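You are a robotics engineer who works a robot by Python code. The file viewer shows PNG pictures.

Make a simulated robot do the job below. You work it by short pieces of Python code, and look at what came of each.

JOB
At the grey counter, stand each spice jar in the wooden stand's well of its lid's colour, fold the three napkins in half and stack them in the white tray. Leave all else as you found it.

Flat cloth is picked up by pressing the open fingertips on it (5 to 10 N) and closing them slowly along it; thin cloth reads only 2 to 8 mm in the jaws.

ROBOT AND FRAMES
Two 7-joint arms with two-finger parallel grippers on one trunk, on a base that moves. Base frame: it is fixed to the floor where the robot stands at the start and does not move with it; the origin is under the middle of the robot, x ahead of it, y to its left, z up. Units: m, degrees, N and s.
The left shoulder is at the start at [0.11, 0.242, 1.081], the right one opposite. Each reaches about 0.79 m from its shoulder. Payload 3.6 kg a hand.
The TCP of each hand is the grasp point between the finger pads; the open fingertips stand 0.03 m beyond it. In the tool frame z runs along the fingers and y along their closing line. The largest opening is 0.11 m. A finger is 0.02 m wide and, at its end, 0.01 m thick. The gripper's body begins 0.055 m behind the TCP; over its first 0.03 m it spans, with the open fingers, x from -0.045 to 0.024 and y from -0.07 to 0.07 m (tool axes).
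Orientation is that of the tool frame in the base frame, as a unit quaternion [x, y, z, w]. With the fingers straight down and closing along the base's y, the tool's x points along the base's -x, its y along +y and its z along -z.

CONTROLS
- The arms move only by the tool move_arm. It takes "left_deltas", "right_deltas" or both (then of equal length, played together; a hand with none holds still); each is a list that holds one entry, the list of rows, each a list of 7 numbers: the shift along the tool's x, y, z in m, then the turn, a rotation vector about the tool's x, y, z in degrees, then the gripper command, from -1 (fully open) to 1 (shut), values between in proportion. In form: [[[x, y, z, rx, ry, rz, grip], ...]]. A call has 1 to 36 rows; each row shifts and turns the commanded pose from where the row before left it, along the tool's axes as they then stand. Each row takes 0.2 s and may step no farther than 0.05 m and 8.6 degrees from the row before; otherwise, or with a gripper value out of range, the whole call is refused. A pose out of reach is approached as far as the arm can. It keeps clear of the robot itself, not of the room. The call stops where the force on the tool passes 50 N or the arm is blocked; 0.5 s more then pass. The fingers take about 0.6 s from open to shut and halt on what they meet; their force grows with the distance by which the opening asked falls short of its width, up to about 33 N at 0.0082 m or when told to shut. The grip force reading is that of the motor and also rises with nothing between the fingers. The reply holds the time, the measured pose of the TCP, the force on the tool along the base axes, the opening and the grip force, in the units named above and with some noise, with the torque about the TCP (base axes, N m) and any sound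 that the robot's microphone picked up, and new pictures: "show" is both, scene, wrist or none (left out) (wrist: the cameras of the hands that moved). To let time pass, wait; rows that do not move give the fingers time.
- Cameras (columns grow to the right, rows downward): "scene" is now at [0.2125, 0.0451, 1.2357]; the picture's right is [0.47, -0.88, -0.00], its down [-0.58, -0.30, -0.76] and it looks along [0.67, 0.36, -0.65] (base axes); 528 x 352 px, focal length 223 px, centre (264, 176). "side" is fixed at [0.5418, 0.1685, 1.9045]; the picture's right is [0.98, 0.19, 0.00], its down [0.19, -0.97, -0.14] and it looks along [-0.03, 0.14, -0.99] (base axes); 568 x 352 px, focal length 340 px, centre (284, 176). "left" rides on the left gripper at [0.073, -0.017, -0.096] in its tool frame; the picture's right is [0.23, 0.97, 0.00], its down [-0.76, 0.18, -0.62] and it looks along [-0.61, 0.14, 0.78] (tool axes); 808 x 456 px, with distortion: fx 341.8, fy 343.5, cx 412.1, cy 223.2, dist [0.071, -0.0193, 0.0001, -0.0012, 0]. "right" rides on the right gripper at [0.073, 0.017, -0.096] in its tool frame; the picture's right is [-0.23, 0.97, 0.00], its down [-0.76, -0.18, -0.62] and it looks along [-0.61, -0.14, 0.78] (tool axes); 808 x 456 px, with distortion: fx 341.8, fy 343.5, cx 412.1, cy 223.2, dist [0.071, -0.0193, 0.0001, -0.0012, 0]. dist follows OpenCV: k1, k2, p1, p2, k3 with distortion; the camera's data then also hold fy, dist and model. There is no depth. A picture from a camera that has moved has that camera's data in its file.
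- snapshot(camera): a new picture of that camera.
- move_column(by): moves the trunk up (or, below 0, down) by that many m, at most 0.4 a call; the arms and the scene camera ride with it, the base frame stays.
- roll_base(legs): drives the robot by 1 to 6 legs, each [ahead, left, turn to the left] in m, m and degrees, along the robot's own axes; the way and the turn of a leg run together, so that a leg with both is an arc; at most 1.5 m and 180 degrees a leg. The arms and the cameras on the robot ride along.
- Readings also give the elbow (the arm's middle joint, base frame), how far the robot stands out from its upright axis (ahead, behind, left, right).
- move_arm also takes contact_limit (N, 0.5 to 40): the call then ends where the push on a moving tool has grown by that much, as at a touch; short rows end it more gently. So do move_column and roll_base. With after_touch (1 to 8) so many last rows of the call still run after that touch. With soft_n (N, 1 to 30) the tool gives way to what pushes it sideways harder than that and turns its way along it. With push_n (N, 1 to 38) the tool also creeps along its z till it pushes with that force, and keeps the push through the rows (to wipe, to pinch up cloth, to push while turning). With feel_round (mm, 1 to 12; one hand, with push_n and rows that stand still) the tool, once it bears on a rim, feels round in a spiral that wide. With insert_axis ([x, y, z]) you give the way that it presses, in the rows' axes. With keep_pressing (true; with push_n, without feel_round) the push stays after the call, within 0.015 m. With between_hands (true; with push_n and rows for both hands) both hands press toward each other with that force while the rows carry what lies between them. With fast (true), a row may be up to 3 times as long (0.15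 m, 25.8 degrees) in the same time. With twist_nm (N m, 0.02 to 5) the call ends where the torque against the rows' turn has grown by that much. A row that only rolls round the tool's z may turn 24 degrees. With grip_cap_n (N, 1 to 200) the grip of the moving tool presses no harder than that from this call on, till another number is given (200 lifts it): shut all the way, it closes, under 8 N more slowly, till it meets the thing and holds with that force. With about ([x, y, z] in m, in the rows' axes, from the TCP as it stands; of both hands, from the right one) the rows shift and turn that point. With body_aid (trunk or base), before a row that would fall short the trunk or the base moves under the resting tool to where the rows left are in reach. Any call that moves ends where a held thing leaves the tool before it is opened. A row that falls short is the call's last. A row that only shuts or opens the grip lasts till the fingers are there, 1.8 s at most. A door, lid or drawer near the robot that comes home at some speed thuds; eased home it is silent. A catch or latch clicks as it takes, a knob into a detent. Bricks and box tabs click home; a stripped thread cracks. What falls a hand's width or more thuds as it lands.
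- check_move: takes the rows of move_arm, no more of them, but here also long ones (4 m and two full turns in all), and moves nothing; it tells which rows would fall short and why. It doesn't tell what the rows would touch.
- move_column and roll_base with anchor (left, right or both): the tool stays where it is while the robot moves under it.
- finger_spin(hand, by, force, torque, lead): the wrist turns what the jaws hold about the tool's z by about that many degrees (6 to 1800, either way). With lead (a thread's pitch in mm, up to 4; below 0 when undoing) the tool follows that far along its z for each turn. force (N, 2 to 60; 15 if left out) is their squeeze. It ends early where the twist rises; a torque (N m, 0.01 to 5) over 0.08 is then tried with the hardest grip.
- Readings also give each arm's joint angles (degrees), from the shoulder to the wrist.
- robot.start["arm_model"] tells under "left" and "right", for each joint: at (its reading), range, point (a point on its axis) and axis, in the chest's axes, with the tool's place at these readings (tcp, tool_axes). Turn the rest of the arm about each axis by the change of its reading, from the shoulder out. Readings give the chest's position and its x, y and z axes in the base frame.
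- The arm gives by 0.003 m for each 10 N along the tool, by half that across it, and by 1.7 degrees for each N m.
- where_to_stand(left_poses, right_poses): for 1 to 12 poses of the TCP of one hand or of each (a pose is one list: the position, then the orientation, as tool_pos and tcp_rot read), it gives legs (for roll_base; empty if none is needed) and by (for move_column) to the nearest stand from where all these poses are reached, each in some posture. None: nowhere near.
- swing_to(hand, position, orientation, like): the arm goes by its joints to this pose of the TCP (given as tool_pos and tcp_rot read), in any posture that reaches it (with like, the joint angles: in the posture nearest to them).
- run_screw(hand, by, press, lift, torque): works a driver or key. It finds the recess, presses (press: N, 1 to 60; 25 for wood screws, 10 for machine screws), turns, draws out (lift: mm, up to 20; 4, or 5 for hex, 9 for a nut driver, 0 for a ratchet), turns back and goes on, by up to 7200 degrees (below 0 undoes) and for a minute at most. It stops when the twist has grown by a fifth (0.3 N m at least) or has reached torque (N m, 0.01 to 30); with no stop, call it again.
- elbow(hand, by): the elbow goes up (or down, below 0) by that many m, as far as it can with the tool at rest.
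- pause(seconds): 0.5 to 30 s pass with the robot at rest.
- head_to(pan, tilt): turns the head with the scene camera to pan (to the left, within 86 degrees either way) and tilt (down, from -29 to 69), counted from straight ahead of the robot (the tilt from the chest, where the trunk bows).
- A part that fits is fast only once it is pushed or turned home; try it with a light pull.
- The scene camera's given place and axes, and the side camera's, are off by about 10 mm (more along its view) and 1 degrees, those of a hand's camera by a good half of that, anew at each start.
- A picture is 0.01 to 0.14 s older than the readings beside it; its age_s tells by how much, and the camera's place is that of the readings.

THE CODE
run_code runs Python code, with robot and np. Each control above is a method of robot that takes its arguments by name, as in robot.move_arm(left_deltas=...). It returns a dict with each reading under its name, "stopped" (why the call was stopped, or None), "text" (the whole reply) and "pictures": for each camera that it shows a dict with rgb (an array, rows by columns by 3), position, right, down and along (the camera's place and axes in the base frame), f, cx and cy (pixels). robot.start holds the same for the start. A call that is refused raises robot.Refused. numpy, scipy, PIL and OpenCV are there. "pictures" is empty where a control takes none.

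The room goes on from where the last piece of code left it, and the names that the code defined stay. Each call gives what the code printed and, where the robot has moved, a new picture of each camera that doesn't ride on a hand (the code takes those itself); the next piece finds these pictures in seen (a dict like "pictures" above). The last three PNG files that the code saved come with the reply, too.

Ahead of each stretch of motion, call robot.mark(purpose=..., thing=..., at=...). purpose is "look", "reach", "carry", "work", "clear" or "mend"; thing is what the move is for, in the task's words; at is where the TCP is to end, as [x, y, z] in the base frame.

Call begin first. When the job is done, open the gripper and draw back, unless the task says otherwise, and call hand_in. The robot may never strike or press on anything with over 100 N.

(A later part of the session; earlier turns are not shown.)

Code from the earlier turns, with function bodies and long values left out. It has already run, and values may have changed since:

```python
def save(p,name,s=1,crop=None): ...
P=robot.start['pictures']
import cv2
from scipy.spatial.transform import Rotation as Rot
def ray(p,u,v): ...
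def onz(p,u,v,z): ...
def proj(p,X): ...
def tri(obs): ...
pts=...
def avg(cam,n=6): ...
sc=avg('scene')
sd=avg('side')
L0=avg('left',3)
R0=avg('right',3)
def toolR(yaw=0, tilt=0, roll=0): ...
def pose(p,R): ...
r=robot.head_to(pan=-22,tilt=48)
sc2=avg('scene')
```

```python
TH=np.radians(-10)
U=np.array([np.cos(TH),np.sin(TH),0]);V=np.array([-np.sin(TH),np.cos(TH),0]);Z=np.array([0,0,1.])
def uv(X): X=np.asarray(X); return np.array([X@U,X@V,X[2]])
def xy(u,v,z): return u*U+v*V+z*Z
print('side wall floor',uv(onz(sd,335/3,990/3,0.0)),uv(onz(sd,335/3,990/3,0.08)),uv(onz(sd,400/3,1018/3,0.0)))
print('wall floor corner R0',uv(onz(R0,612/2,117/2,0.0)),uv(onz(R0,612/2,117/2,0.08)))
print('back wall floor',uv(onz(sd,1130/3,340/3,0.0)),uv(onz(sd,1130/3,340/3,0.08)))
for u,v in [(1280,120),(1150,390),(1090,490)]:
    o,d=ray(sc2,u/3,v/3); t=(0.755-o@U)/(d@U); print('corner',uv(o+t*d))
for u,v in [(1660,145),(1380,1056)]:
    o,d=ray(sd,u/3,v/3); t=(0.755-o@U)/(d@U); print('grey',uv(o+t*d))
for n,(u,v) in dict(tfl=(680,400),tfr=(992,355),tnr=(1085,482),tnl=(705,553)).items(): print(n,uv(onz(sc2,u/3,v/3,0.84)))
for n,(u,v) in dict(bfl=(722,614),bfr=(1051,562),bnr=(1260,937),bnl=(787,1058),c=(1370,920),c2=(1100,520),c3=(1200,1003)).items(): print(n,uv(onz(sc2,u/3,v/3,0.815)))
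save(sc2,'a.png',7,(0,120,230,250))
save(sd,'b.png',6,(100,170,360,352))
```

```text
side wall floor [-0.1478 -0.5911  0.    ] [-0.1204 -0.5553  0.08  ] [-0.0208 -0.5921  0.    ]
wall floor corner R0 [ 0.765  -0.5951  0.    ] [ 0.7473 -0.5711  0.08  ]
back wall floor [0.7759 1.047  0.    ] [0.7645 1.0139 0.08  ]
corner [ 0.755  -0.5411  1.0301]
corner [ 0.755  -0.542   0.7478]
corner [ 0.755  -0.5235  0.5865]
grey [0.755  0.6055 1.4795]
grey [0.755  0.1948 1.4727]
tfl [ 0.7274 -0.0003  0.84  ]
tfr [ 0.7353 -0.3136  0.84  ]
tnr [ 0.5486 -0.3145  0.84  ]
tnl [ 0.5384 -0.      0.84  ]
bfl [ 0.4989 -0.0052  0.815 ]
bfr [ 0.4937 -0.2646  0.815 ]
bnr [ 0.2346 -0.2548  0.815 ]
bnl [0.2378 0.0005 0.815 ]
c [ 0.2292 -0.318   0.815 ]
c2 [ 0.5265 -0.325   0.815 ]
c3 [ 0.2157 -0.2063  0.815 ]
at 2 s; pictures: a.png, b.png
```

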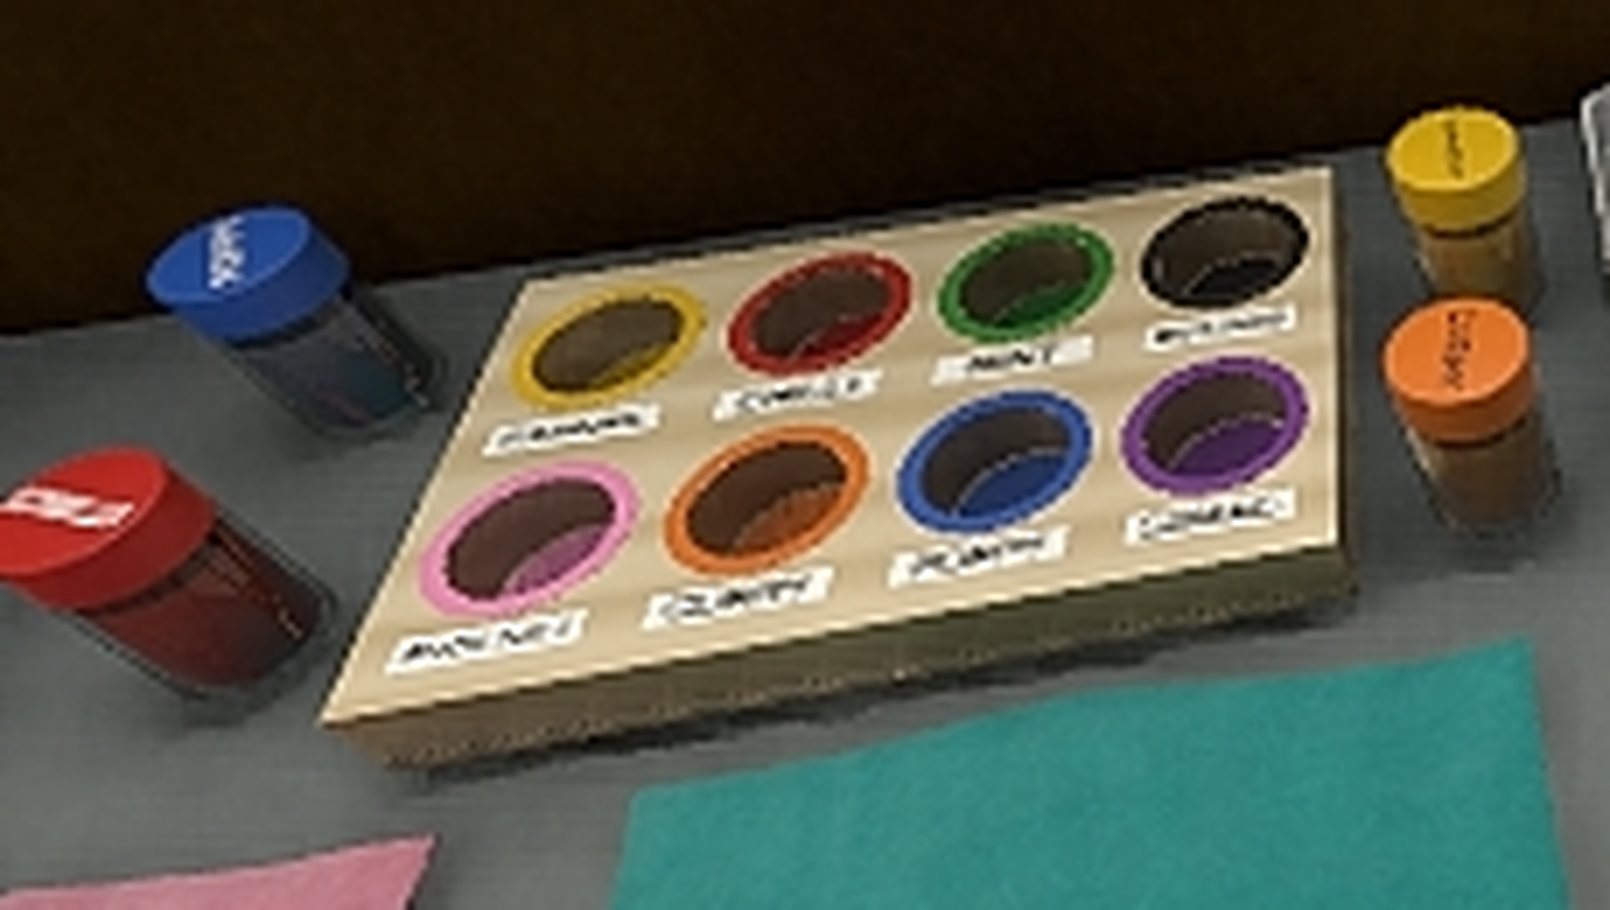

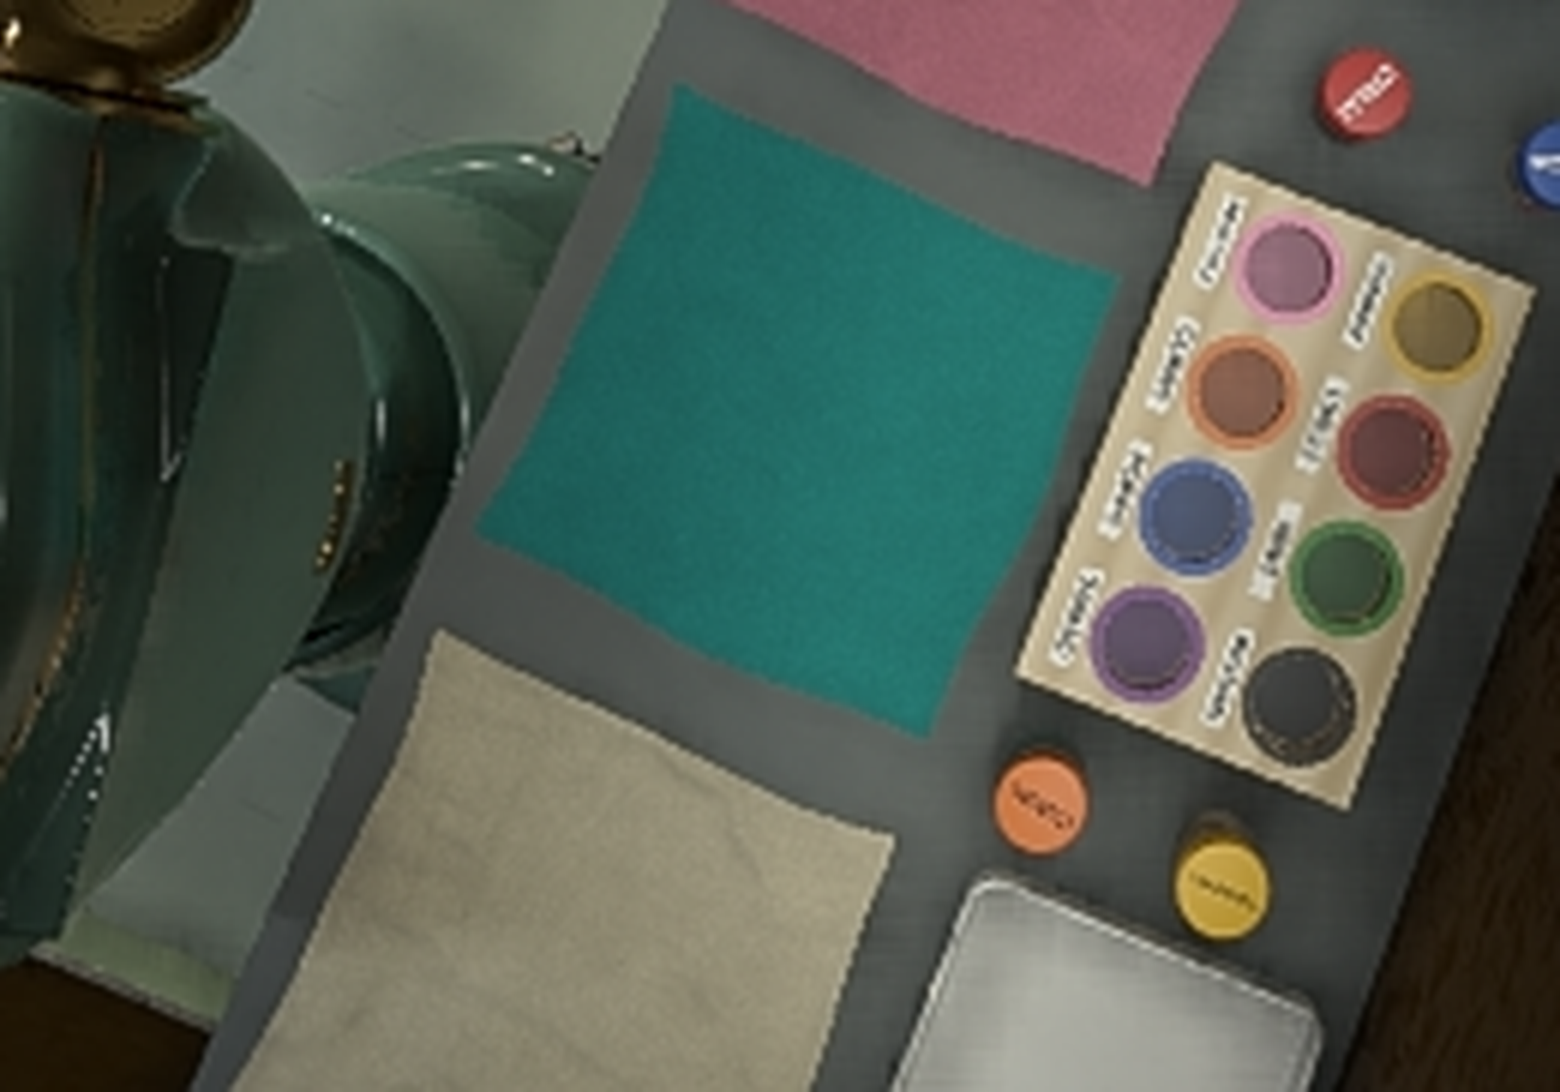

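```python
from scipy.optimize import least_squares
AM=robot.start['arm_model']
def fk(hand,q):
    m=AM[hand];T=np.eye(4);pts=[]
    for i in range(7):
        a=np.array(m['axis'][i]);a=a/np.linalg.norm(a);p=np.array(m['point'][i])
        pts.append((T@np.r_[p,1])[:3])
        R=Rot.from_rotvec(a*np.radians(q[i]-m['at'][i])).as_matrix()
        Ti=np.eye(4);Ti[:3,:3]=R;Ti[:3,3]=p-R@p
        T=T@Ti
    return (T@np.r_[m['tcp'],1])[:3],T[:3,:3]@np.array(m['tool_axes']).T,np.array(pts)
CH0=(np.array([0.0916-0.0027,0,1.086]),np.array(robot.start['chest axes']).T)
def chest_at(u,v,head=-10):
    Rz=Rot.from_euler('z',head,degrees=True).as_matrix()
    return xy(u,v,0)+Rz@CH0[0],Rz@CH0[1]
def ik(hand,p,R,ch,q0,w=0.0005):
    cp,cR=ch;pl=cR.T@(np.array(p)-cp);Rl=cR.T@R
    rg=np.array(AM[hand]['range']);q0=np.clip(q0,rg[:,0]+.01,rg[:,1]-.01)
    def f(q):
        a,b,_=fk(hand,q)
        return np.r_[(a-pl)*10,Rot.from_matrix(b@Rl.T).as_rotvec()*2,(q-q0)*w*0.1]
    s=least_squares(f,q0,bounds=(rg[:,0],rg[:,1]))
    a,b,pts=fk(hand,s.x)
    return s.x,np.linalg.norm(a-pl),np.degrees(np.linalg.norm(Rot.from_matrix(b@Rl.T).as_rotvec())),cp+pts@cR.T
J={'red':(0.580,0.423),'blue':(0.684,0.425),'green':(0.608,0.531),'purple':(0.543,0.535),'black':(0.529,0.618),'pink':(0.670,0.611),'orange':(0.557,0.044),'yellow':(0.653,0.04)}
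for tilt in (10,15,20):
  ch=chest_at(0.04,0.15)
  print('tilt',tilt)
  for n,(u,v) in list(J.items())+[('wblack',(0.661,0.127))]:
    for z in (0.89,0.99):
        q,e,ea,pts=ik('left',xy(u,v,z),toolR(-10,tilt),ch,np.array(AM['left']['at']))
        if n in('pink','black','yellow','orange','wblack'): print(n,z,q.round(0),round(e,4),round(ea,1),uv(pts[3]))
def virt(p,R,bu,bv,bh=-10):
    # pose that stands to the robot now as (p,R) would from the stand (bu,bv,bh)
    x,y,h=r['robot x, y, heading']
    Rn=Rot.from_euler('z',bh,degrees=True).as_matrix();Rc=Rot.from_euler('z',h,degrees=True).as_matrix()
    return np.array([x,y,0])+Rc@Rn.T@(np.array(p)-xy(bu,bv,0)),Rc@Rn.T@R
def row_to(p0,R0_,p1,R1,g): return list(R0_.T@(np.array(p1)-p0))+list(np.degrees(Rot.from_matrix(R0_.T@R1).as_rotvec()))+[g]
def cur(h,rr=None):
    rr=rr or r
    return np.array(rr[h+'_tool_pos']),Rot.from_quat(rr[h+'_tcp_rot']).as_matrix()
def chk(h,poses,stand=None):
    p,R=cur(h);rows=[]
    for p1,R1 in poses:
        if stand: p1,R1=virt(p1,R1,*stand)
        rows.append([float(x) for x in row_to(p,R,p1,R1,0)]);p,R=np.array(p1),R1
    return robot.check_move(**{h+'_deltas':[rows]})
Rj=toolR(-10,15)
c=chk('left',[(xy(*J['black'],0.89),Rj),(xy(*J['pink'],0.89),Rj),(xy(*J['pink'],0.99),Rj),(xy(0.661,0.127,0.99),Rj),(xy(0.661,0.127,0.89),Rj),(xy(*J['yellow'],0.89),Rj),(xy(*J['yellow'],0.99),Rj),(xy(*J['orange'],0.89),Rj)],(0.04,0.15))
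print(c)
```

```text
tilt 10
black 0.89 [  40.   50.    6.  104.  128. -164.   82.] 0.0 0.0 [0.2579 0.6319 0.913 ]
black 0.99 [  62.   66.  -16.  101.  144. -158.   87.] 0.0 0.0 [0.2643 0.6744 1.013 ]
pink 0.89 [  77.   47.  -36.   65.  100. -124.   47.] 0.0 0.0 [0.3592 0.6066 0.9961]
pink 0.99 [  88.   42.  -30.   62.  111. -148.   61.] 0.0 0.0 [0.3849 0.5913 1.0362]
orange 0.89 [  83.  -12.  -64.   75.  103. -140.  126.] 0.0 0.0 [0.4322 0.3027 0.9849]
orange 0.99 [  99.  -12.  -63.   71.  123. -147.  134.] 0.0 0.0 [0.4467 0.2997 1.0653]
yellow 0.89 [  97.  -21.  -70.   36.   95. -111.   89.] 0.0 0.0 [0.4286 0.2558 1.0529]
yellow 0.99 [ 114.  -23.  -82.   28.  120. -114.   88.] 0.0 0.0 [0.4194 0.2432 1.1293]
wblack 0.89 [  89.   -4.  -61.   60.   96. -125.   98.] 0.0 0.0 [0.4489 0.3442 1.0094]
wblack 0.99 [  99.   -7.  -56.   56.  109. -140.  106.] 0.0 0.0 [0.455  0.3322 1.0686]
tilt 15
black 0.89 [  37.   45.   13.  108.  122. -164.   79.] 0.0 0.0 [0.2553 0.616  0.8908]
black 0.99 [  55.   63.   -5.  105.  139. -158.   86.] 0.0 0.0 [0.2612 0.6694 0.9909]
pink 0.89 [  73.   49.  -34.   71.   97. -117.   45.] 0.0 0.0 [0.3443 0.6172 0.9883]
pink 0.99 [  85.   46.  -30.   68.  107. -140.   57.] 0.0 0.0 [0.3714 0.6042 1.0269]
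orange 0.89 [  82.  -11.  -65.   79.   98. -139.  127.] 0.0 0.0 [0.431  0.3064 0.9782]
orange 0.99 [  98.  -12.  -63.   76.  119. -147.  136.] 0.0 0.0 [0.4472 0.3026 1.0583]
yellow 0.89 [  94.  -17.  -69.   45.   89. -111.   94.] 0.0 0.0 [0.4341 0.272  1.0389]
yellow 0.99 [ 106.  -20.  -64.   40.  100. -122.   97.] 0.0 0.0 [0.4317 0.2606 1.0993]
wblack 0.89 [  87.   -2.  -62.   66.   91. -124.   99.] 0.0 0.0 [0.4479 0.354  1.    ]
wblack 0.99 [  97.   -5.  -56.   63.  105. -138.  107.] 0.0 0.0 [0.4561 0.342  1.058 ]
tilt 20
black 0.89 [ 47.  86. -33. 111. 104. -86.  49.] 0.0 0.0 [0.1871 0.7021 1.065 ]
black 0.99 [  49.   58.    5.  108.  138. -163.   88.] 0.0 0.0 [0.2628 0.6586 0.9644]
pink 0.89 [  69.   52.  -32.   77.   94. -110.   44.] 0.0 0.0 [0.3294 0.6267 0.9816]
pink 0.99 [  81.   48.  -28.   74.  104. -132.   54.] 0.0 0.0 [0.3576 0.6156 1.0183]
orange 0.89 [  81.  -10.  -66.   83.   93. -139.  128.] 0.0 0.0 [0.4297 0.3098 0.972 ]
orange 0.99 [  96.  -11.  -64.   80.  114. -148.  138.] 0.0 0.0 [0.4471 0.3046 1.0507]
yellow 0.89 [  92.  -15.  -70.   53.   84. -111.   98.] 0.0 0.0 [0.4368 0.2835 1.0277]
yellow 0.99 [ 103.  -17.  -64.   49.   95. -122.  101.] 0.0 0.0 [0.4378 0.2736 1.0867]
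wblack 0.89 [  85.   -1.  -63.   72.   86. -122.  101.] 0.0 0.0 [0.4465 0.3627 0.9916]
wblack 0.99 [  96.   -3.  -57.   69.  100. -136.  108.] 0.0 0.0 [0.4565 0.3505 1.0484]
{'stopped': None, 'text': 'every row is in reach', 'every row is in reach': '', 'pictures': {}}
at 2 s; pictures: scene, side
```

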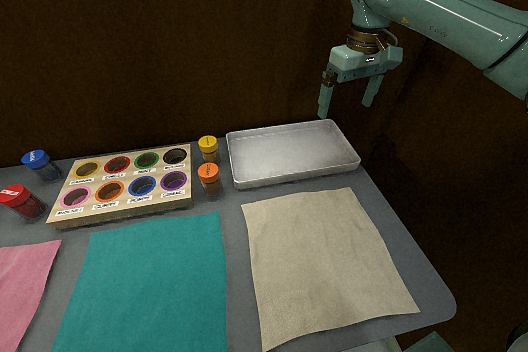

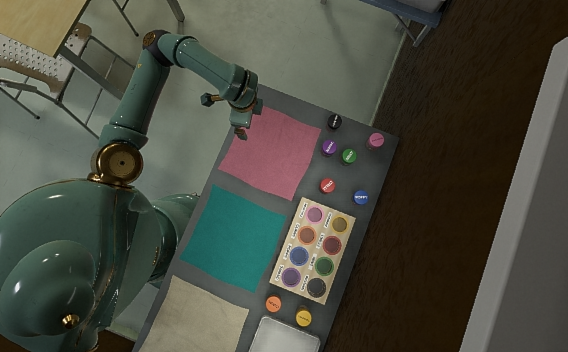

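```python
def napR(hand,tilt=0,inw=0,yaw=0):
    s=1 if hand=='left' else -1
    return Rot.from_rotvec(-V*np.radians(tilt)).as_matrix()@toolR(-10-90*s+yaw,inw)
print(napR('left',30).T.round(2))
for bv in (0.0,0.05,0.1):
  print('stand v',bv)
  ch=chest_at(0.04,bv)
  for h,v in (('left',-0.057),('right',-0.257)):
    q=np.array(AM[h]['at'])
    seq=[(0.367,0.845,0),(0.367,1.02,0),(0.68,1.0,30),(0.575,0.86,30)]
    for u,z,t in seq:
        q,e,ea,pts=ik(h,xy(u,v,z),napR(h,t),ch,q)
        print(h,u,z,t,q.round(0),round(e,4),round(ea,1),uv(pts[3]))
    print(chk(h,[(xy(u,v,z),napR(h,t)) for u,z,t in seq],(0.04,bv))['text'])
for u in (0.7,0.75,0.8,0.85):
    print(u,robot.where_to_stand(left_poses=[pose(xy(u,0.35,0.89),toolR(-10,0))],right_poses=[pose(xy(u,-0.05,0.89),toolR(-10,0))])['text'])
```

```text
[[ 0.17  0.98 -0.  ]
 [ 0.85 -0.15  0.5 ]
 [ 0.49 -0.09 -0.87]]
stand v 0.0
left 0.367 0.845 0 [  70.   -2.  -73.  115.  137. -164.   89.] 0.0 0.0 [0.4078 0.2016 0.9114]
left 0.367 1.02 0 [ 103.   -5.  -64.  110.  162. -153.   91.] 0.0 0.0 [0.4564 0.1887 1.0856]
left 0.68 1.0 30 [ 104.   -4.  -72.   66.   92. -115.   12.] 0.0 0.0 [0.4568 0.1909 1.0879]
left 0.575 0.86 30 [  90.    3.  -85.   94.   84. -116.   36.] 0.0 0.0 [0.4515 0.2305 1.0057]
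every row is in reach
right 0.367 0.845 0 [  41.   56.  -31.  144.  137. -152.   41.] 0.0092 2.5 [ 0.2529 -0.4934  0.927 ]
right 0.367 1.02 0 [ 126.   69.  -80.  141.  164. -127.   32.] 0.0 0.0 [ 0.2761 -0.522   1.1372]
right 0.68 1.0 30 [ 107.   47.  -79.   96.  102. -100.  -11.] 0.0 0.0 [ 0.3804 -0.4508  1.0986]
right 0.575 0.86 30 [ 91.  61. -85. 123.  79. -89.   3.] 0.0 0.0 [ 0.322 -0.499  1.041]
right hand would fall short: row 1, 2 (row 1: joint 4 at its end (1 is at the shoulder); short by 0.022 m and 7.0 degrees; another posture of the arm reaches the last pose; with body_aid the robot looks for a place from which the rows are in reach)
stand v 0.05
left 0.367 0.845 0 [  69.  -11.  -73.  104.  132. -164.   86.] 0.0 0.0 [0.397  0.2039 0.9131]
left 0.367 1.02 0 [ 103.  -14.  -65.  100.  158. -154.   89.] 0.0 0.0 [0.445  0.1929 1.0863]
left 0.68 1.0 30 [ 109.  -14.  -78.   52.   93. -107.    7.] 0.0 0.0 [0.4422 0.1887 1.1097]
left 0.575 0.86 30 [  96.   -6.  -92.   84.   86. -108.   35.] 0.0 0.0 [0.4517 0.2308 1.0364]
every row is in reach
right 0.367 0.845 0 [  82.   83.  -79.  144.  113. -104.    4.] 0.0045 1.2 [ 0.2127 -0.4976  1.0604]
right 0.367 1.02 0 [ 143.   79.  -98.  140.  164. -130.   20.] 0.0 0.0 [ 0.2186 -0.4928  1.1315]
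right 0.68 1.0 30 [118.  53. -94.  95. 104. -88. -21.] 0.0 0.0 [ 0.3518 -0.4247  1.1284]
right 0.575 0.86 30 [ 104.   68. -100.  122.   79.  -76.   -6.] 0.0 0.0 [ 0.2908 -0.4704  1.0739]
right hand would fall short: row 1, 2 (row 1: joint 4 at its end (1 is at the shoulder); short by 0.009 m and 3.0 degrees; another posture of the arm reaches the last pose; with body_aid the robot looks for a place from which the rows are in reach)
stand v 0.1
left 0.367 0.845 0 [  67.  -20.  -72.   92.  125. -164.   81.] 0.0 0.0 [0.3766 0.2065 0.9155]
left 0.367 1.02 0 [ 103.  -22.  -65.   88.  154. -155.   86.] 0.0 0.0 [0.4263 0.1985 1.0874]
left 0.68 1.0 30 [115. -23. -90.  39. 101. -95.   1.] 0.0067 1.8 [0.4187 0.1929 1.1322]
left 0.575 0.86 30 [ 107.  -17. -104.   71.   93.  -93.   32.] 0.0 0.0 [0.4376 0.2229 1.0849]
left hand would fall short: row 3 (row 3: joint 2 at its end (1 is at the shoulder); short by 0.02 m and 2.0 degrees; another posture of the arm reaches the last pose; with body_aid the robot looks for a place from which the rows are in reach)
right 0.367 0.845 0 [ 93.  93. -91. 142. 111. -99. -10.] 0.0 0.0 [ 0.1602 -0.4549  1.0785]
right 0.367 1.02 0 [ 170.   87. -127.  136.  164. -136.   13.] 0.0055 0.7 [ 0.1801 -0.4521  1.1103]
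right 0.68 1.0 30 [ 133.   56. -115.   92.  109.  -75.  -33.] 0.0 0.0 [ 0.3258 -0.3859  1.1639]
right 0.575 0.86 30 [ 122.   73. -121.  119.   80.  -65.  -16.] 0.0 0.0 [ 0.263  -0.4324  1.1015]
every row is in reach
0.7 legs: [[0.15, 0.075, 0.0], [0.0, 0.0, -15.0]]
by: 0.1
0.75 legs: [[1.125, -0.15, 0.0], [0.0, 0.0, -15.0]]
by: 0.1
0.8 legs: [[1.125, -0.15, 0.0]]
by: 0.1
0.85 legs: [[1.125, -0.15, 0.0]]
by: 0.0
at 2 s; pictures: scene, side
```

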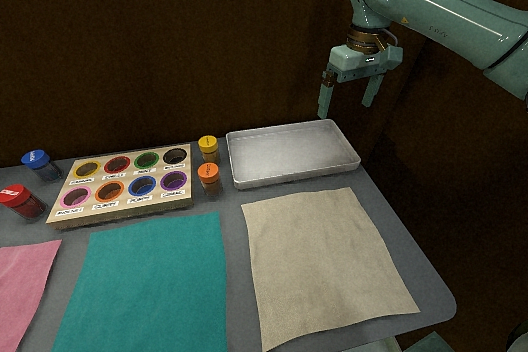

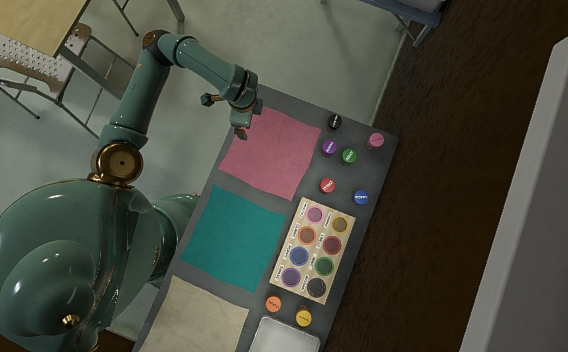

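```python
robot.mark(purpose='reach',thing='spice jars',at=[0.387,0.442,1.115])
r=robot.move_column(by=0.1)
print(r['text'])
def chest_local(rr):
    x,y,h=rr['robot x, y, heading'];Rz=Rot.from_euler('z',h,degrees=True).as_matrix()
    return Rz.T@(np.array(rr['chest position'])-[x,y,0]),Rz.T@np.array(rr['chest axes']).T
CH0=chest_local(r);print(CH0)
for bu in (0.08,0.1,0.12):
    print(bu,chk('left',[(xy(*J['black'],0.89),Rj),(xy(*J['pink'],0.89),Rj),(xy(*J['pink'],0.99),Rj),(xy(0.661,0.127,0.99),Rj),(xy(0.661,0.127,0.89),Rj),(xy(*J['yellow'],0.89),Rj),(xy(*J['yellow'],0.99),Rj),(xy(*J['orange'],0.89),Rj)],(bu,0.15))['text'])
    ch=chest_at(bu,0.15)
    for n in ('pink','black','yellow','orange'):
        q,e,ea,pts=ik('left',xy(*J[n],0.89),Rj,ch,np.array(r['left_joint angles']))
        print(n,q.round(0),round(e,4),round(ea,1),uv(pts[3]))
```

```text
time: 3.3
left_tool_pos: [0.3886, 0.4418, 1.1146]
left_tcp_rot: [0.004, 1.0, -0.003, -0.002]
left_contact_force: [0.3, 0.1, 0.2]
left_wrist_torque: [-0.01, 0.02, 0.01]
left_finger_gap: 0.11
left_gripper_force: 0.0
left_joint angles: [90.5, 81.7, -57.7, 109.9, 159.0, -149.1, 90.3]
left_elbow: [0.144, 0.5472, 1.188]
right_tool_pos: [0.5478, -0.3822, 1.0656]
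right_tcp_rot: [0.001, 1.0, -0.004, 0.001]
right_contact_force: [0.5, -0.7, 0.2]
right_wrist_torque: [0.08, 0.05, 0.0]
right_finger_gap: 0.11
right_gripper_force: 0.0
right_joint angles: [103.9, 54.3, -84.4, 79.9, 134.6, -124.9, 69.6]
right_elbow: [0.2782, -0.4781, 1.2049]
trunk travel left (down, up): [-0.299, 0.464]
robot x, y, heading: [0.0028, 0.0005, 0.4]
stands out: [0.6, 0.32, 0.61, 0.54]
chest position: [0.0552, 0.0, 1.1853]
chest axes: [[0.9887, 0.0, -0.1501], [0.0, 1.0, 0.0], [0.1501, 0.0, 0.9887]]
head pan, tilt: [-22.1, 48.1]
(array([ 0.0524, -0.0009,  1.1853]), array([[ 0.9887,  0.007 ,  0.1501],
       [-0.0069,  1.    , -0.001 ],
       [-0.1501,  0.    ,  0.9887]]))
0.08 every row is in reach
pink [ 69.  56. -62.  69.  96. -86.  35.] 0.0 0.0 [0.3331 0.6326 1.0972]
black [ 63.  83. -72. 105.  95. -72.  45.] 0.0 0.0 [0.2129 0.6969 1.1531]
yellow [ 85. -17. -89.  42.  91. -91.  89.] 0.0 0.0 [0.4345 0.2715 1.113 ]
orange [  75.   -7.  -82.   76.   87. -112.  117.] 0.0 0.0 [0.4362 0.3244 1.0656]
0.1 every row is in reach
pink [ 66.  60. -61.  75.  96. -86.  38.] 0.0 0.0 [0.3345 0.6457 1.098 ]
black [ 66.  87. -76. 109.  94. -69.  45.] 0.0 0.0 [0.2174 0.7003 1.1637]
yellow [ 83. -13. -86.  51.  88. -96.  96.] 0.0 0.0 [0.4584 0.2887 1.1023]
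orange [  74.   -6.  -82.   81.   87. -115.  121.] 0.0 0.0 [0.4537 0.328  1.0577]
0.12 every row is in reach
pink [ 64.  63. -60.  81.  96. -85.  40.] 0.0 0.0 [0.3365 0.6573 1.1016]
black [ 68.  90. -81. 113.  93. -67.  46.] 0.0 0.0 [0.2214 0.7026 1.1729]
yellow [  81.  -11.  -85.   59.   87. -100.  102.] 0.0 0.0 [0.4795 0.3008 1.0923]
orange [  72.   -5.  -82.   85.   88. -119.  126.] 0.0 0.0 [0.4708 0.3302 1.0503]
at 3 s; pictures: scene, side
```

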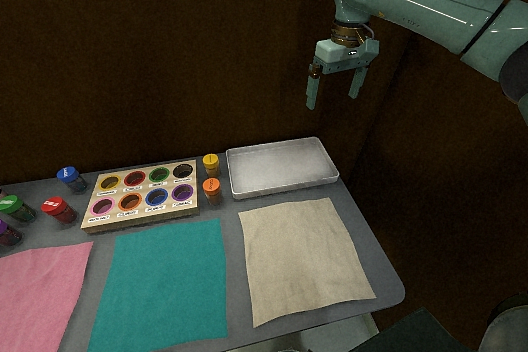

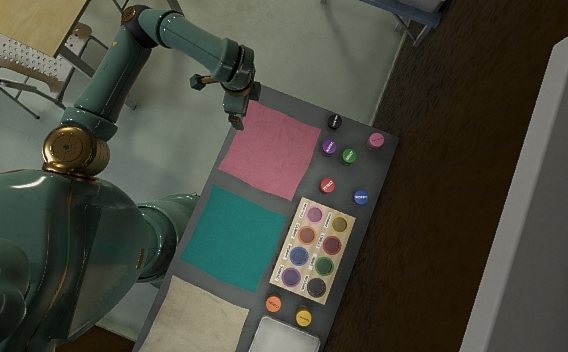

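```python
sc3=avg('scene');sd3=avg('side')
def leg_to(bu,bv,bh=-10):
    x,y,h=r['robot x, y, heading'];d=xy(bu,bv,0)-[x,y,0];t=bh-h
    l=Rot.from_euler('z',-(h+t/2),degrees=True).apply(d)
    return [round(float(l[0]),4),round(float(l[1]),4),round(float(t),2)]
lg=leg_to(0.085,0.16);print(lg)
robot.mark(purpose='reach',thing='spice jars',at=[float(x) for x in xy(0.47,0.60,1.115)])
r=robot.roll_base(legs=[lg])
print(r['text'])
print(uv(r['robot x, y, heading'][:2]+[0]),uv(r['left_tool_pos']),uv(r['right_tool_pos']),uv(r['right_elbow']))
sc4=avg('scene');sd4=avg('side');L1=avg('left',3);R1=avg('right',3)
save(sc4,'a.png',3);save(L1,'b.png',2);save(R1,'c.png',2)
```

```text
[0.0964, 0.1509, -10.4]
time: 5.3
left_tool_pos: [0.5702, 0.5087, 1.1168]
left_tcp_rot: [0.094, 0.996, -0.002, 0.0]
left_contact_force: [-0.4, 0.0, -0.1]
left_wrist_torque: [-0.01, -0.06, 0.01]
left_finger_gap: 0.11
left_gripper_force: 0.0
left_joint angles: [90.4, 81.8, -57.5, 110.0, 159.1, -149.2, 90.3]
left_elbow: [0.35, 0.6569, 1.189]
right_tool_pos: [0.5783, -0.3304, 1.0674]
right_tcp_rot: [0.091, 0.996, -0.002, 0.001]
right_contact_force: [0.0, -0.1, 0.2]
right_wrist_torque: [0.01, 0.0, 0.01]
right_finger_gap: 0.11
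right_gripper_force: 0.1
right_joint angles: [104.0, 54.1, -84.5, 79.4, 135.0, -125.1, 69.6]
right_elbow: [0.2981, -0.3749, 1.2048]
trunk travel left (down, up): [-0.299, 0.464]
robot x, y, heading: [0.1101, 0.1455, -10.4]
stands out: [0.6, 0.3, 0.61, 0.54]
chest position: [0.1622, 0.1345, 1.1858]
chest axes: [[0.9727, -0.1784, -0.1482], [0.1805, 0.9836, 0.0009], [0.1456, -0.0276, 0.989]]
head pan, tilt: [-22.1, 48.1]
[0.0832 0.1624 0.    ] [0.4732 0.6    1.1168] [ 0.6269 -0.225   1.0674] [ 0.3587 -0.3174  1.2048]
at 5 s; pictures: scene, side, a.png, b.png, c.png
```

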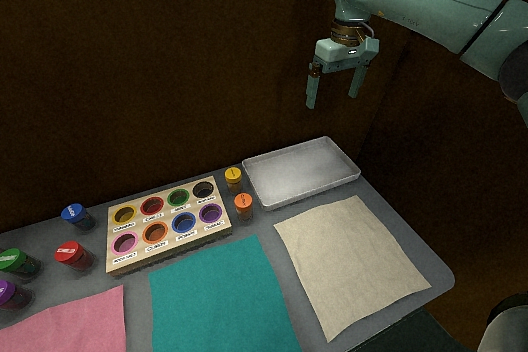

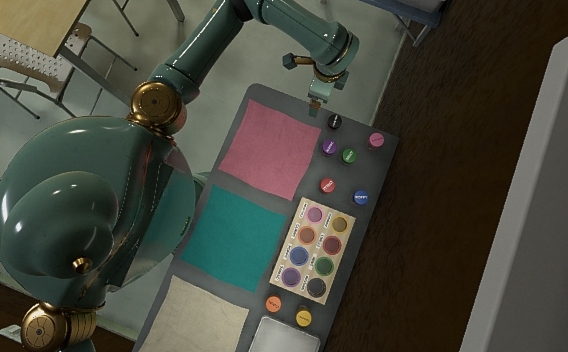

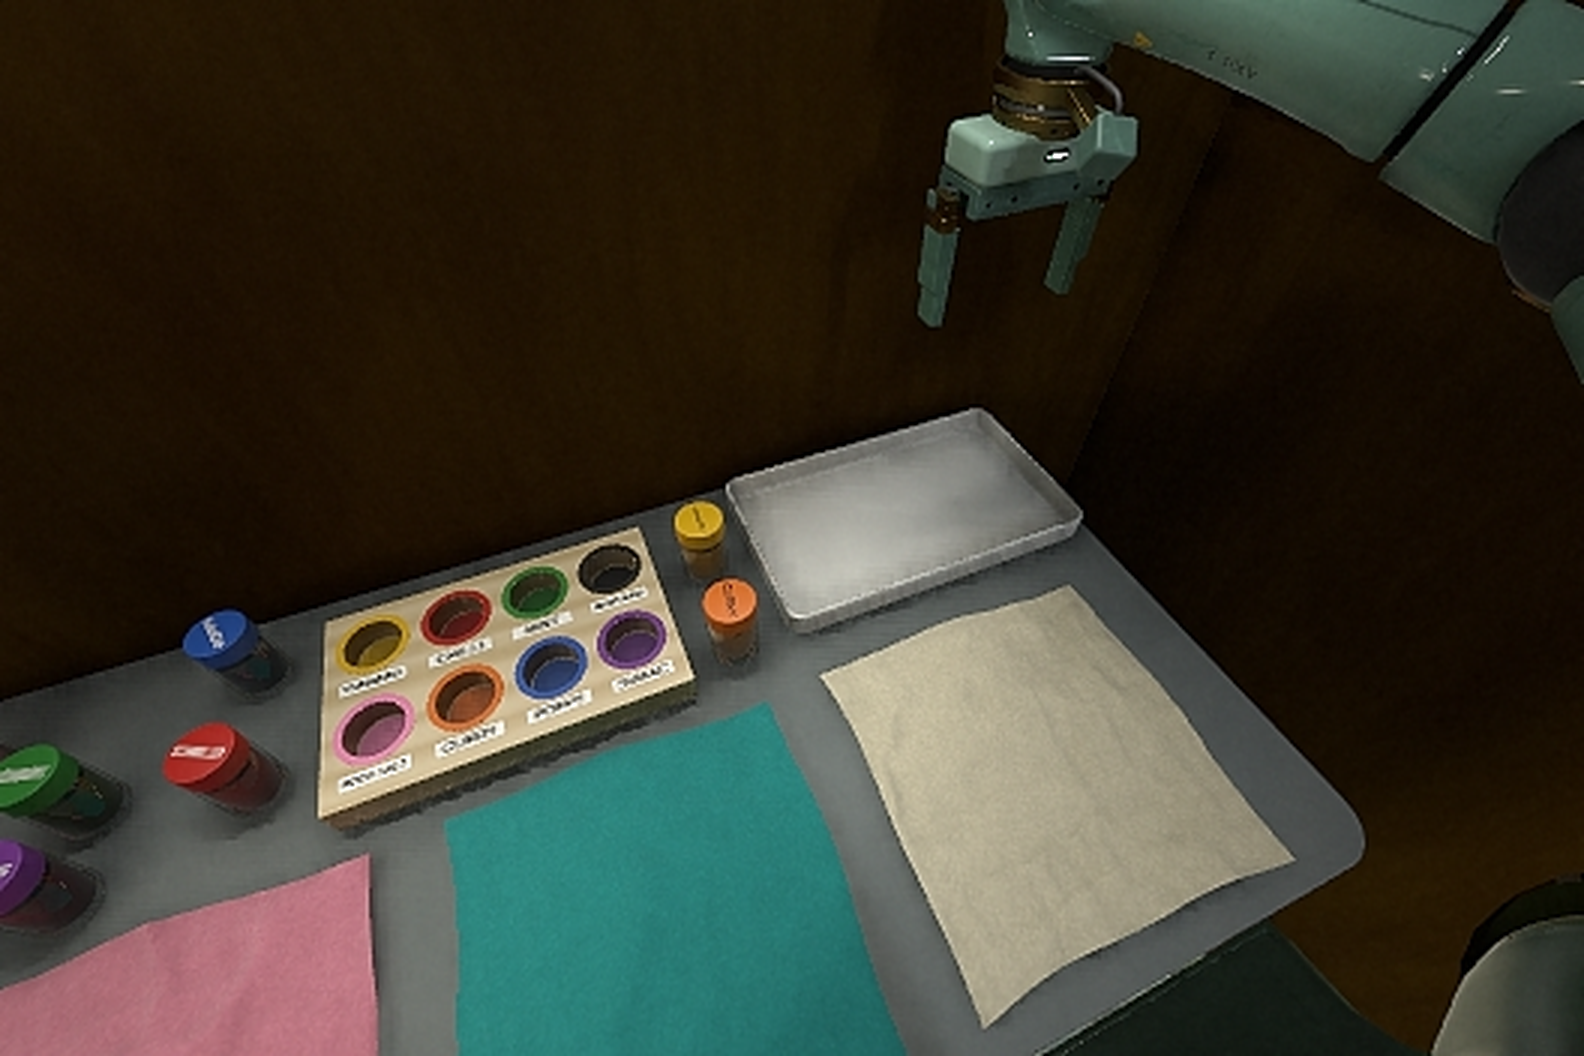

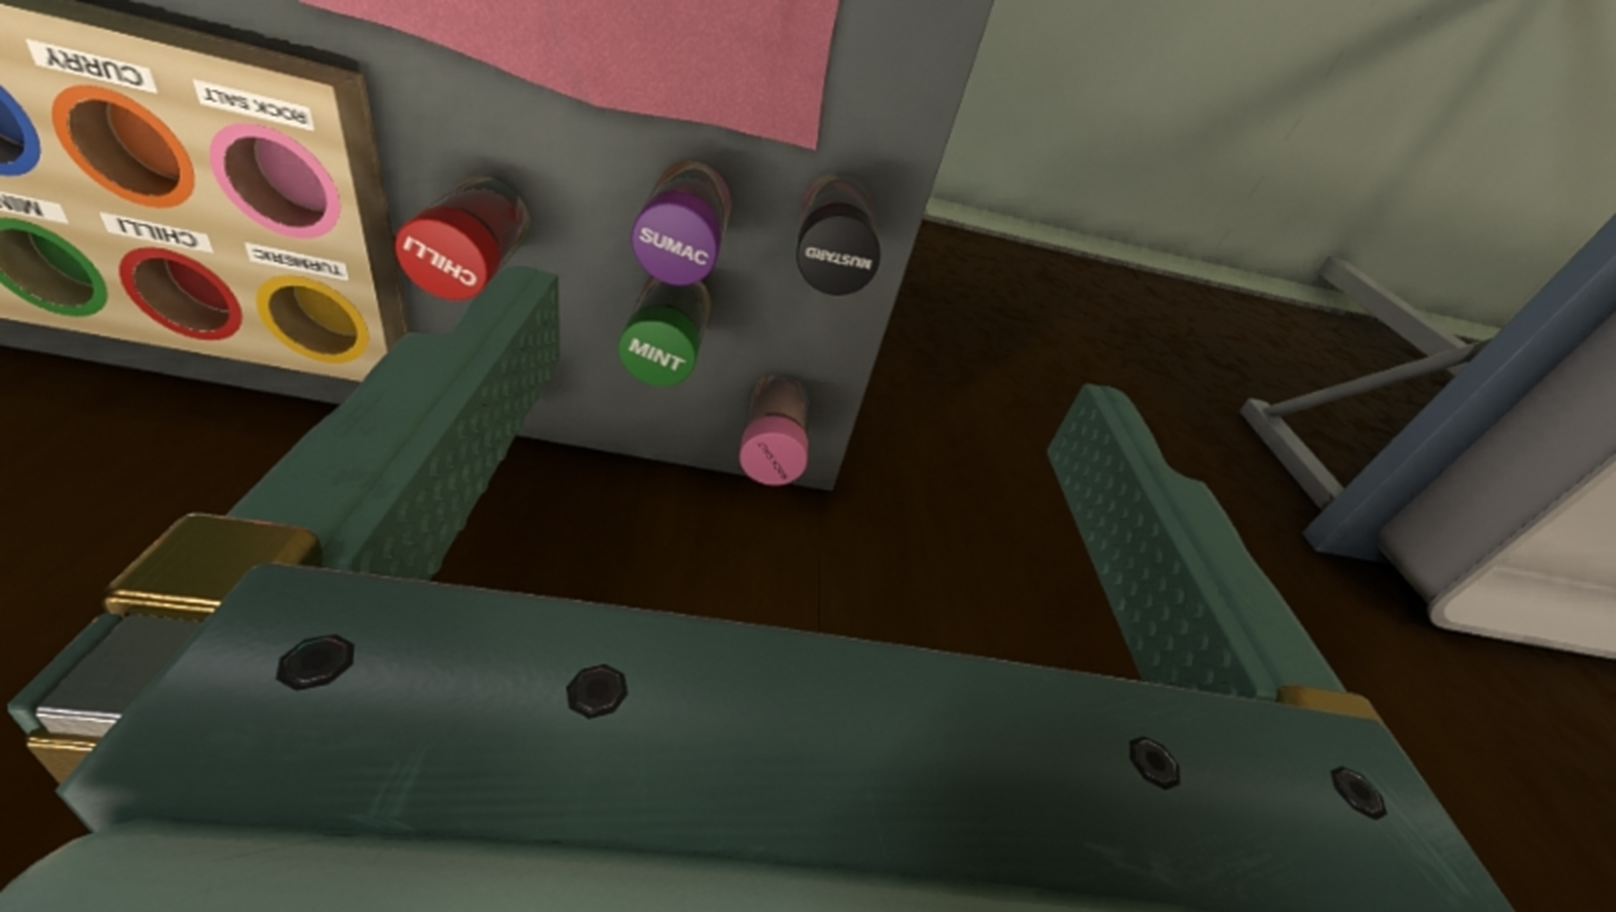

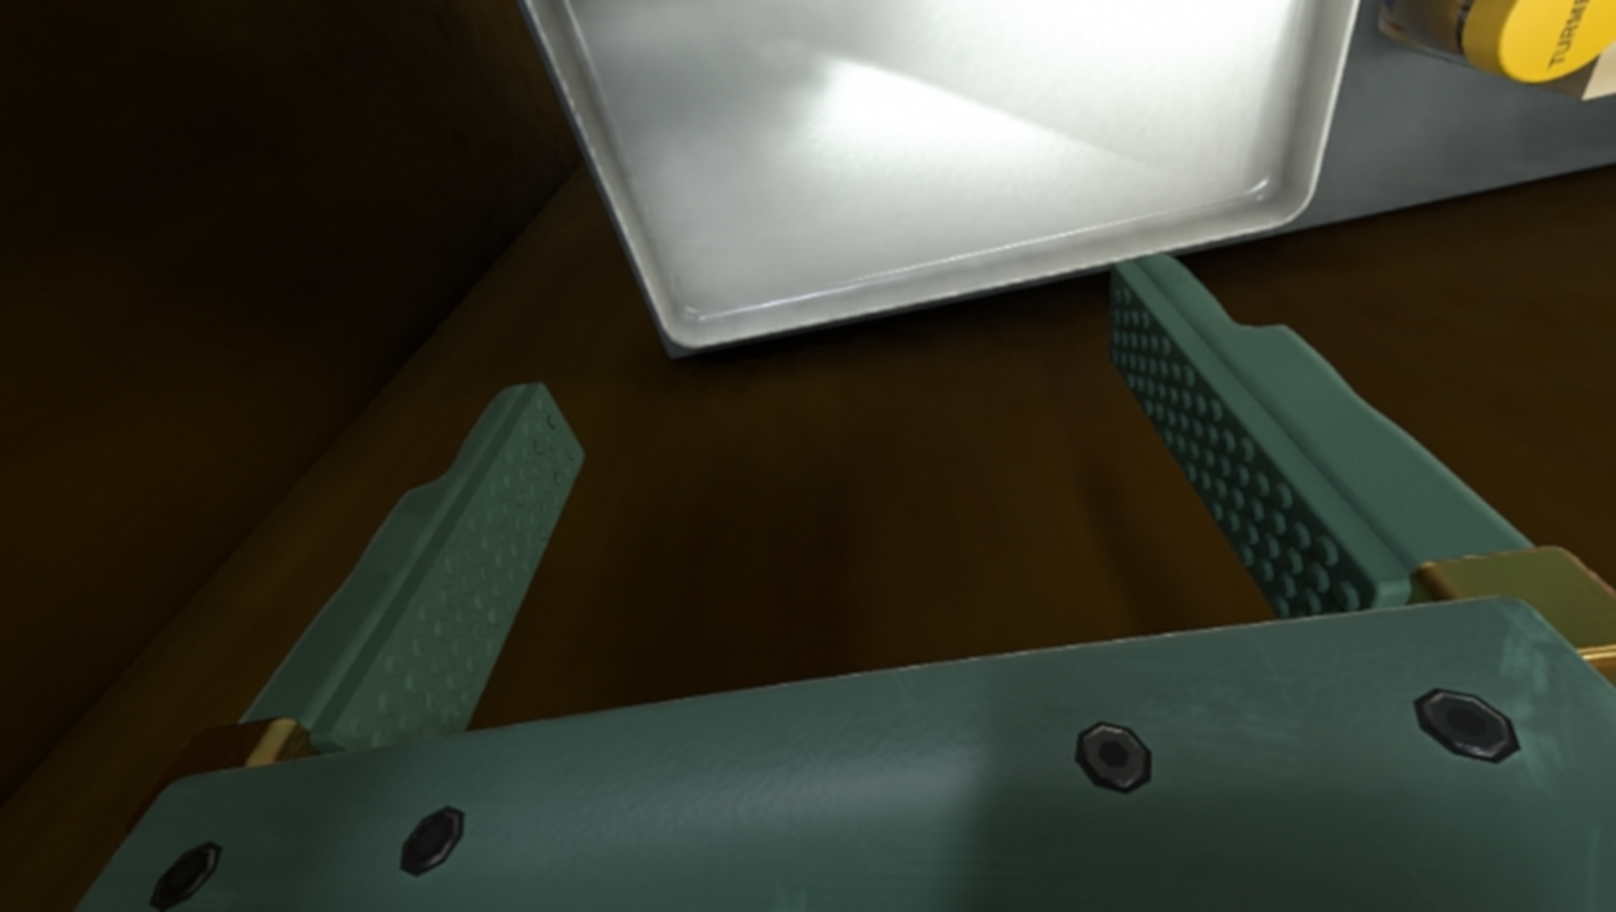

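```python
def corr(p,e):
    q=dict(p);Rc=np.array([p['right'],p['down'],p['along']],float).T
    u_,_,vt=np.linalg.svd(Rc);Rc=u_@vt
    q['position']=np.array(p['position'])+Rc@e[:3]
    Rn=Rc@Rot.from_rotvec(e[3:]).as_matrix()
    q['right'],q['down'],q['along']=Rn.T
    return q
views={'sc':(sc,'scene'),'sc2':(sc2,'scene'),'sc4':(sc4,'scene'),'sd':(sd,'side'),'L0':(L0,'left'),'L1':(L1,'left'),'R0':(R0,'right'),'R1':(R1,'right')}
OB=[]
def add(vw,s,off,d,sig=0.4):
    for k,(u,v) in d.items(): OB.append((vw,k,off[0]+u/s,off[1]+v/s,sig))
add('sd',6,(250,95),dict(w_pink=(389,718),w_yellow=(539,777),w_orange=(343,842),w_red=(493,902),w_blue=(295,966),w_green=(447,1028),w_purple=(248,1094),w_black=(400,1156),
  j_black=(509,157),j_pink=(762,267),j_purple=(478,311),j_green=(597,363),j_red=(466,542),j_blue=(666,615),j_orange=(141,1256),j_yellow=(323,1341),
  s_nl=(315,611),s_fl=(636,738),s_fr=(449,1260),s_nr=(116,1122),p_fl=(428,205),p_fr=(251,637),t_fl=(220,724),c_fl=(898,255)),0.3)
add('sd',6,(100,170),dict(t_nl=(677,84),t_nr=(476,530),t_fr=(928,740),b_nl=(438,629),b_fl=(895,836)),0.4)
add('sd',3,(0,0),dict(p_nr=(654,506)),0.5)
add('sc',6,(170,105),dict(w_pink=(628,436),w_yellow=(727,347),w_orange=(760,499),w_red=(852,400),w_blue=(904,570),w_green=(990,459),w_purple=(1066,649),w_black=(1143,525),
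  j_black=(105,196),j_pink=(318,96),j_purple=(238,239),j_green=(342,186),j_red=(467,288),j_blue=(597,188),j_orange=(1319,738),j_yellow=(1401,569),
  s_nl=(485,469),s_fl=(705,281),s_fr=(1262,510),s_nr=(1110,806),p_fl=(113,347),p_fr=(484,572),t_fl=(586,623),c_fl=(366,125)),0.4)
add('sc',3,(0,0),dict(p_nr=(478,835),p_nl=(303,639),t_fr=(1114,817),t_nl=(535,885),b_fl=(1201,857)),0.5)
add('sc2',7,(0,120),dict(w_pink=(528,538),w_yellow=(607,347),w_orange=(767,499),w_red=(819,313),w_blue=(994,462),w_green=(1025,282),w_purple=(1214,425),w_black=(1225,254),
  j_blue=(232,256),j_orange=(1458,350),j_yellow=(1455,150),s_nl=(318,722),s_fl=(524,281),s_fr=(1333,167),s_nr=(1338,539),p_fr=(436,834),t_fl=(634,792),t_fr=(1530,636)),0.4)
add('sc2',3,(0,0),dict(b_fl=(722,614),b_fr=(1051,562),b_nr=(1260,937)),0.5)
add('sc4',3,(0,0),dict(w_pink=(374,730),w_yellow=(373,644),w_orange=(466,696),w_red=(456,616),w_blue=(551,666),w_green=(535,591),w_purple=(632,639),w_black=(610,568),
  j_blue=(216,634),j_red=(199,751),j_orange=(730,600),j_yellow=(699,520),s_nl=(318,817),s_fl=(326,620),s_fr=(640,528),s_nr=(694,679),p_fr=(369,854),t_fl=(444,824),t_fr=(768,702),b_fl=(820,676),b_fr=(1070,586),b_nr=(1295,860),b_nl=(985,1028)),0.5)
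add('L0',2,(0,0),dict(p_fl=(845,519),p_nl=(1134,101),t_fl=(284,341),w_orange=(176,469)),0.8)
add('L1',2,(0,0),dict(w_pink=(275,181),w_orange=(123,146),w_red=(181,294),w_yellow=(313,319),j_red=(441,260),j_purple=(674,245),j_black=(838,257),j_green=(657,354),j_pink=(773,459),p_fl=(816,149),s_nl=(333,86),c_fl=(833,490)),0.7)
add('R0',2,(0,0),dict(c_fr=(702,467)),1.5);add('R1',2,(0,0),dict(c_fr=(671,358)),1.5)
names=sorted({o[1] for o in OB});cams=['scene','side','left','right']
X0={}
for n in names:
    ob=[(views[o[0]][0],o[2],o[3]) for o in OB if o[1]==n]
    X0[n]=tri(ob)[0] if len(ob)>1 and n!='c_fr' else onz(*ob[0],0.815)
def zi(n): return {'w':0,'s':0,'j':1,'c':2}.get(n[0],3)
vn=list(views)
def unpack(x):
    E={c:x[6*i:6*i+6] for i,c in enumerate(cams)};zs=x[24:28]
    X={n:np.r_[x[28+2*i:30+2*i],zs[zi(n)]] for i,n in enumerate(names)}
    k=28+2*len(names);D={v:x[k+6*i:k+6*i+6] for i,v in enumerate(vn)}
    return E,zs,X,D
def res(x):
    E,zs,X,D=unpack(x);C={v:corr(views[v][0],E[views[v][1]]+D[v]) for v in vn};out=[]
    for v,n,u,w,s in OB: out+=list((proj(C[v],X[n])[0]-[u,w])/s)
    for c in cams:
        k=1 if c in('scene','side') else 0.55
        out+=list(E[c][:3]/(np.array([.006,.006,.01])*k))+list(E[c][3:]/(np.radians(0.7)*k))
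    for v in vn: out+=list(D[v][:3]/(0.002 if v[0] in 'LR' else 0.001))+list(D[v][3:]/np.radians(0.2 if v[0] in 'LR' else 0.12))
    out.append((zs[3]-zs[2]-0.002)/0.001)
    return np.array(out)
x0=np.r_[np.zeros(24),0.845,0.885,0.815,0.817,np.concatenate([X0[n][:2] for n in names]),np.zeros(6*len(vn))]
s=least_squares(res,x0,x_scale=0.01,loss='soft_l1')
E,zs,X,D=unpack(s.x)
print('rms',np.sqrt(np.mean(s.fun[:2*len(OB)]**2)),zs)
for c in cams: print(c,E[c][:3],np.degrees(E[c][3:]))
for v in vn: print(v,D[v][:3],np.degrees(D[v][3:]))
for n in names: print(n,uv(X[n]))
for o,e in zip(OB,s.fun[:2*len(OB)].reshape(-1,2)):
    if np.abs(e).max()>2: print(o[:2],e)
```

```text
rms 0.5413150713456522 [0.8331 0.8726 0.8017 0.8042]
scene [ 0.0032 -0.0001  0.0036] [-0.461   0.7361  0.9594]
side [ 0.001  -0.0011  0.0021] [0.2927 0.1222 0.1929]
left [ 0.0007 -0.0001 -0.003 ] [-0.1188  0.2366 -0.1359]
right [ 0.0001 -0.0002  0.0005] [-0.0021  0.0212  0.0006]
sc [0.     0.0001 0.0001] [-0.0359  0.0128 -0.0605]
sc2 [ 0.0002 -0.0002 -0.0003] [0.008  0.0079 0.0478]
sc4 [-0.0002  0.0001  0.0002] [ 0.0151 -0.0057  0.0269]
sd [ 0. -0.  0.] [0.008  0.0035 0.0055]
L0 [0.0001 0.0005 0.    ] [-0.0224  0.0008  0.0548]
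L1 [ 0.0002 -0.0005 -0.0004] [-0.0083  0.0557 -0.0972]
R0 [-0.0001 -0.0004  0.    ] [ 0.0224 -0.0036  0.0041]
R1 [0.0001 0.0003 0.0001] [-0.023   0.0093 -0.0039]
b_fl [ 0.5001 -0.0143  0.8042]
b_fr [ 0.4901 -0.2762  0.8042]
b_nl [ 0.2366 -0.0036  0.8042]
b_nr [ 0.2281 -0.2626  0.8042]
c_fl [0.7618 0.6714 0.8017]
c_fr [ 0.7464 -0.3509  0.8017]
j_black [0.5391 0.6228 0.8726]
j_blue [0.6937 0.4251 0.8726]
j_green [0.6186 0.5349 0.8726]
j_orange [0.5586 0.0414 0.8726]
j_pink [0.6813 0.6134 0.8726]
j_purple [0.5519 0.5392 0.8726]
j_red [0.5875 0.424  0.8726]
j_yellow [0.6543 0.0362 0.8726]
p_fl [0.5088 0.6039 0.8042]
p_fr [0.5017 0.3461 0.8042]
p_nl [0.2476 0.6153 0.8042]
p_nr [0.2393 0.3583 0.8042]
s_fl [0.7079 0.3654 0.8331]
s_fr [0.7051 0.086  0.8331]
s_nl [0.5285 0.3671 0.8331]
s_nr [0.5253 0.0878 0.8331]
t_fl [0.5036 0.2951 0.8042]
t_fr [0.4956 0.036  0.8042]
t_nl [0.2424 0.3045 0.8042]
t_nr [0.2351 0.0497 0.8042]
w_black [0.6654 0.1242 0.8331]
w_blue [0.5829 0.1932 0.8331]
w_green [0.6663 0.1923 0.8331]
w_orange [0.5834 0.2605 0.8331]
w_pink [0.5837 0.3288 0.8331]
w_purple [0.5826 0.1253 0.8331]
w_red [0.6666 0.2601 0.8331]
w_yellow [0.6667 0.328  0.8331]
('sc', 'c_fl') [-4.7733 -0.3859]
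at 5 s; pictures: none, as the robot has not moved
```

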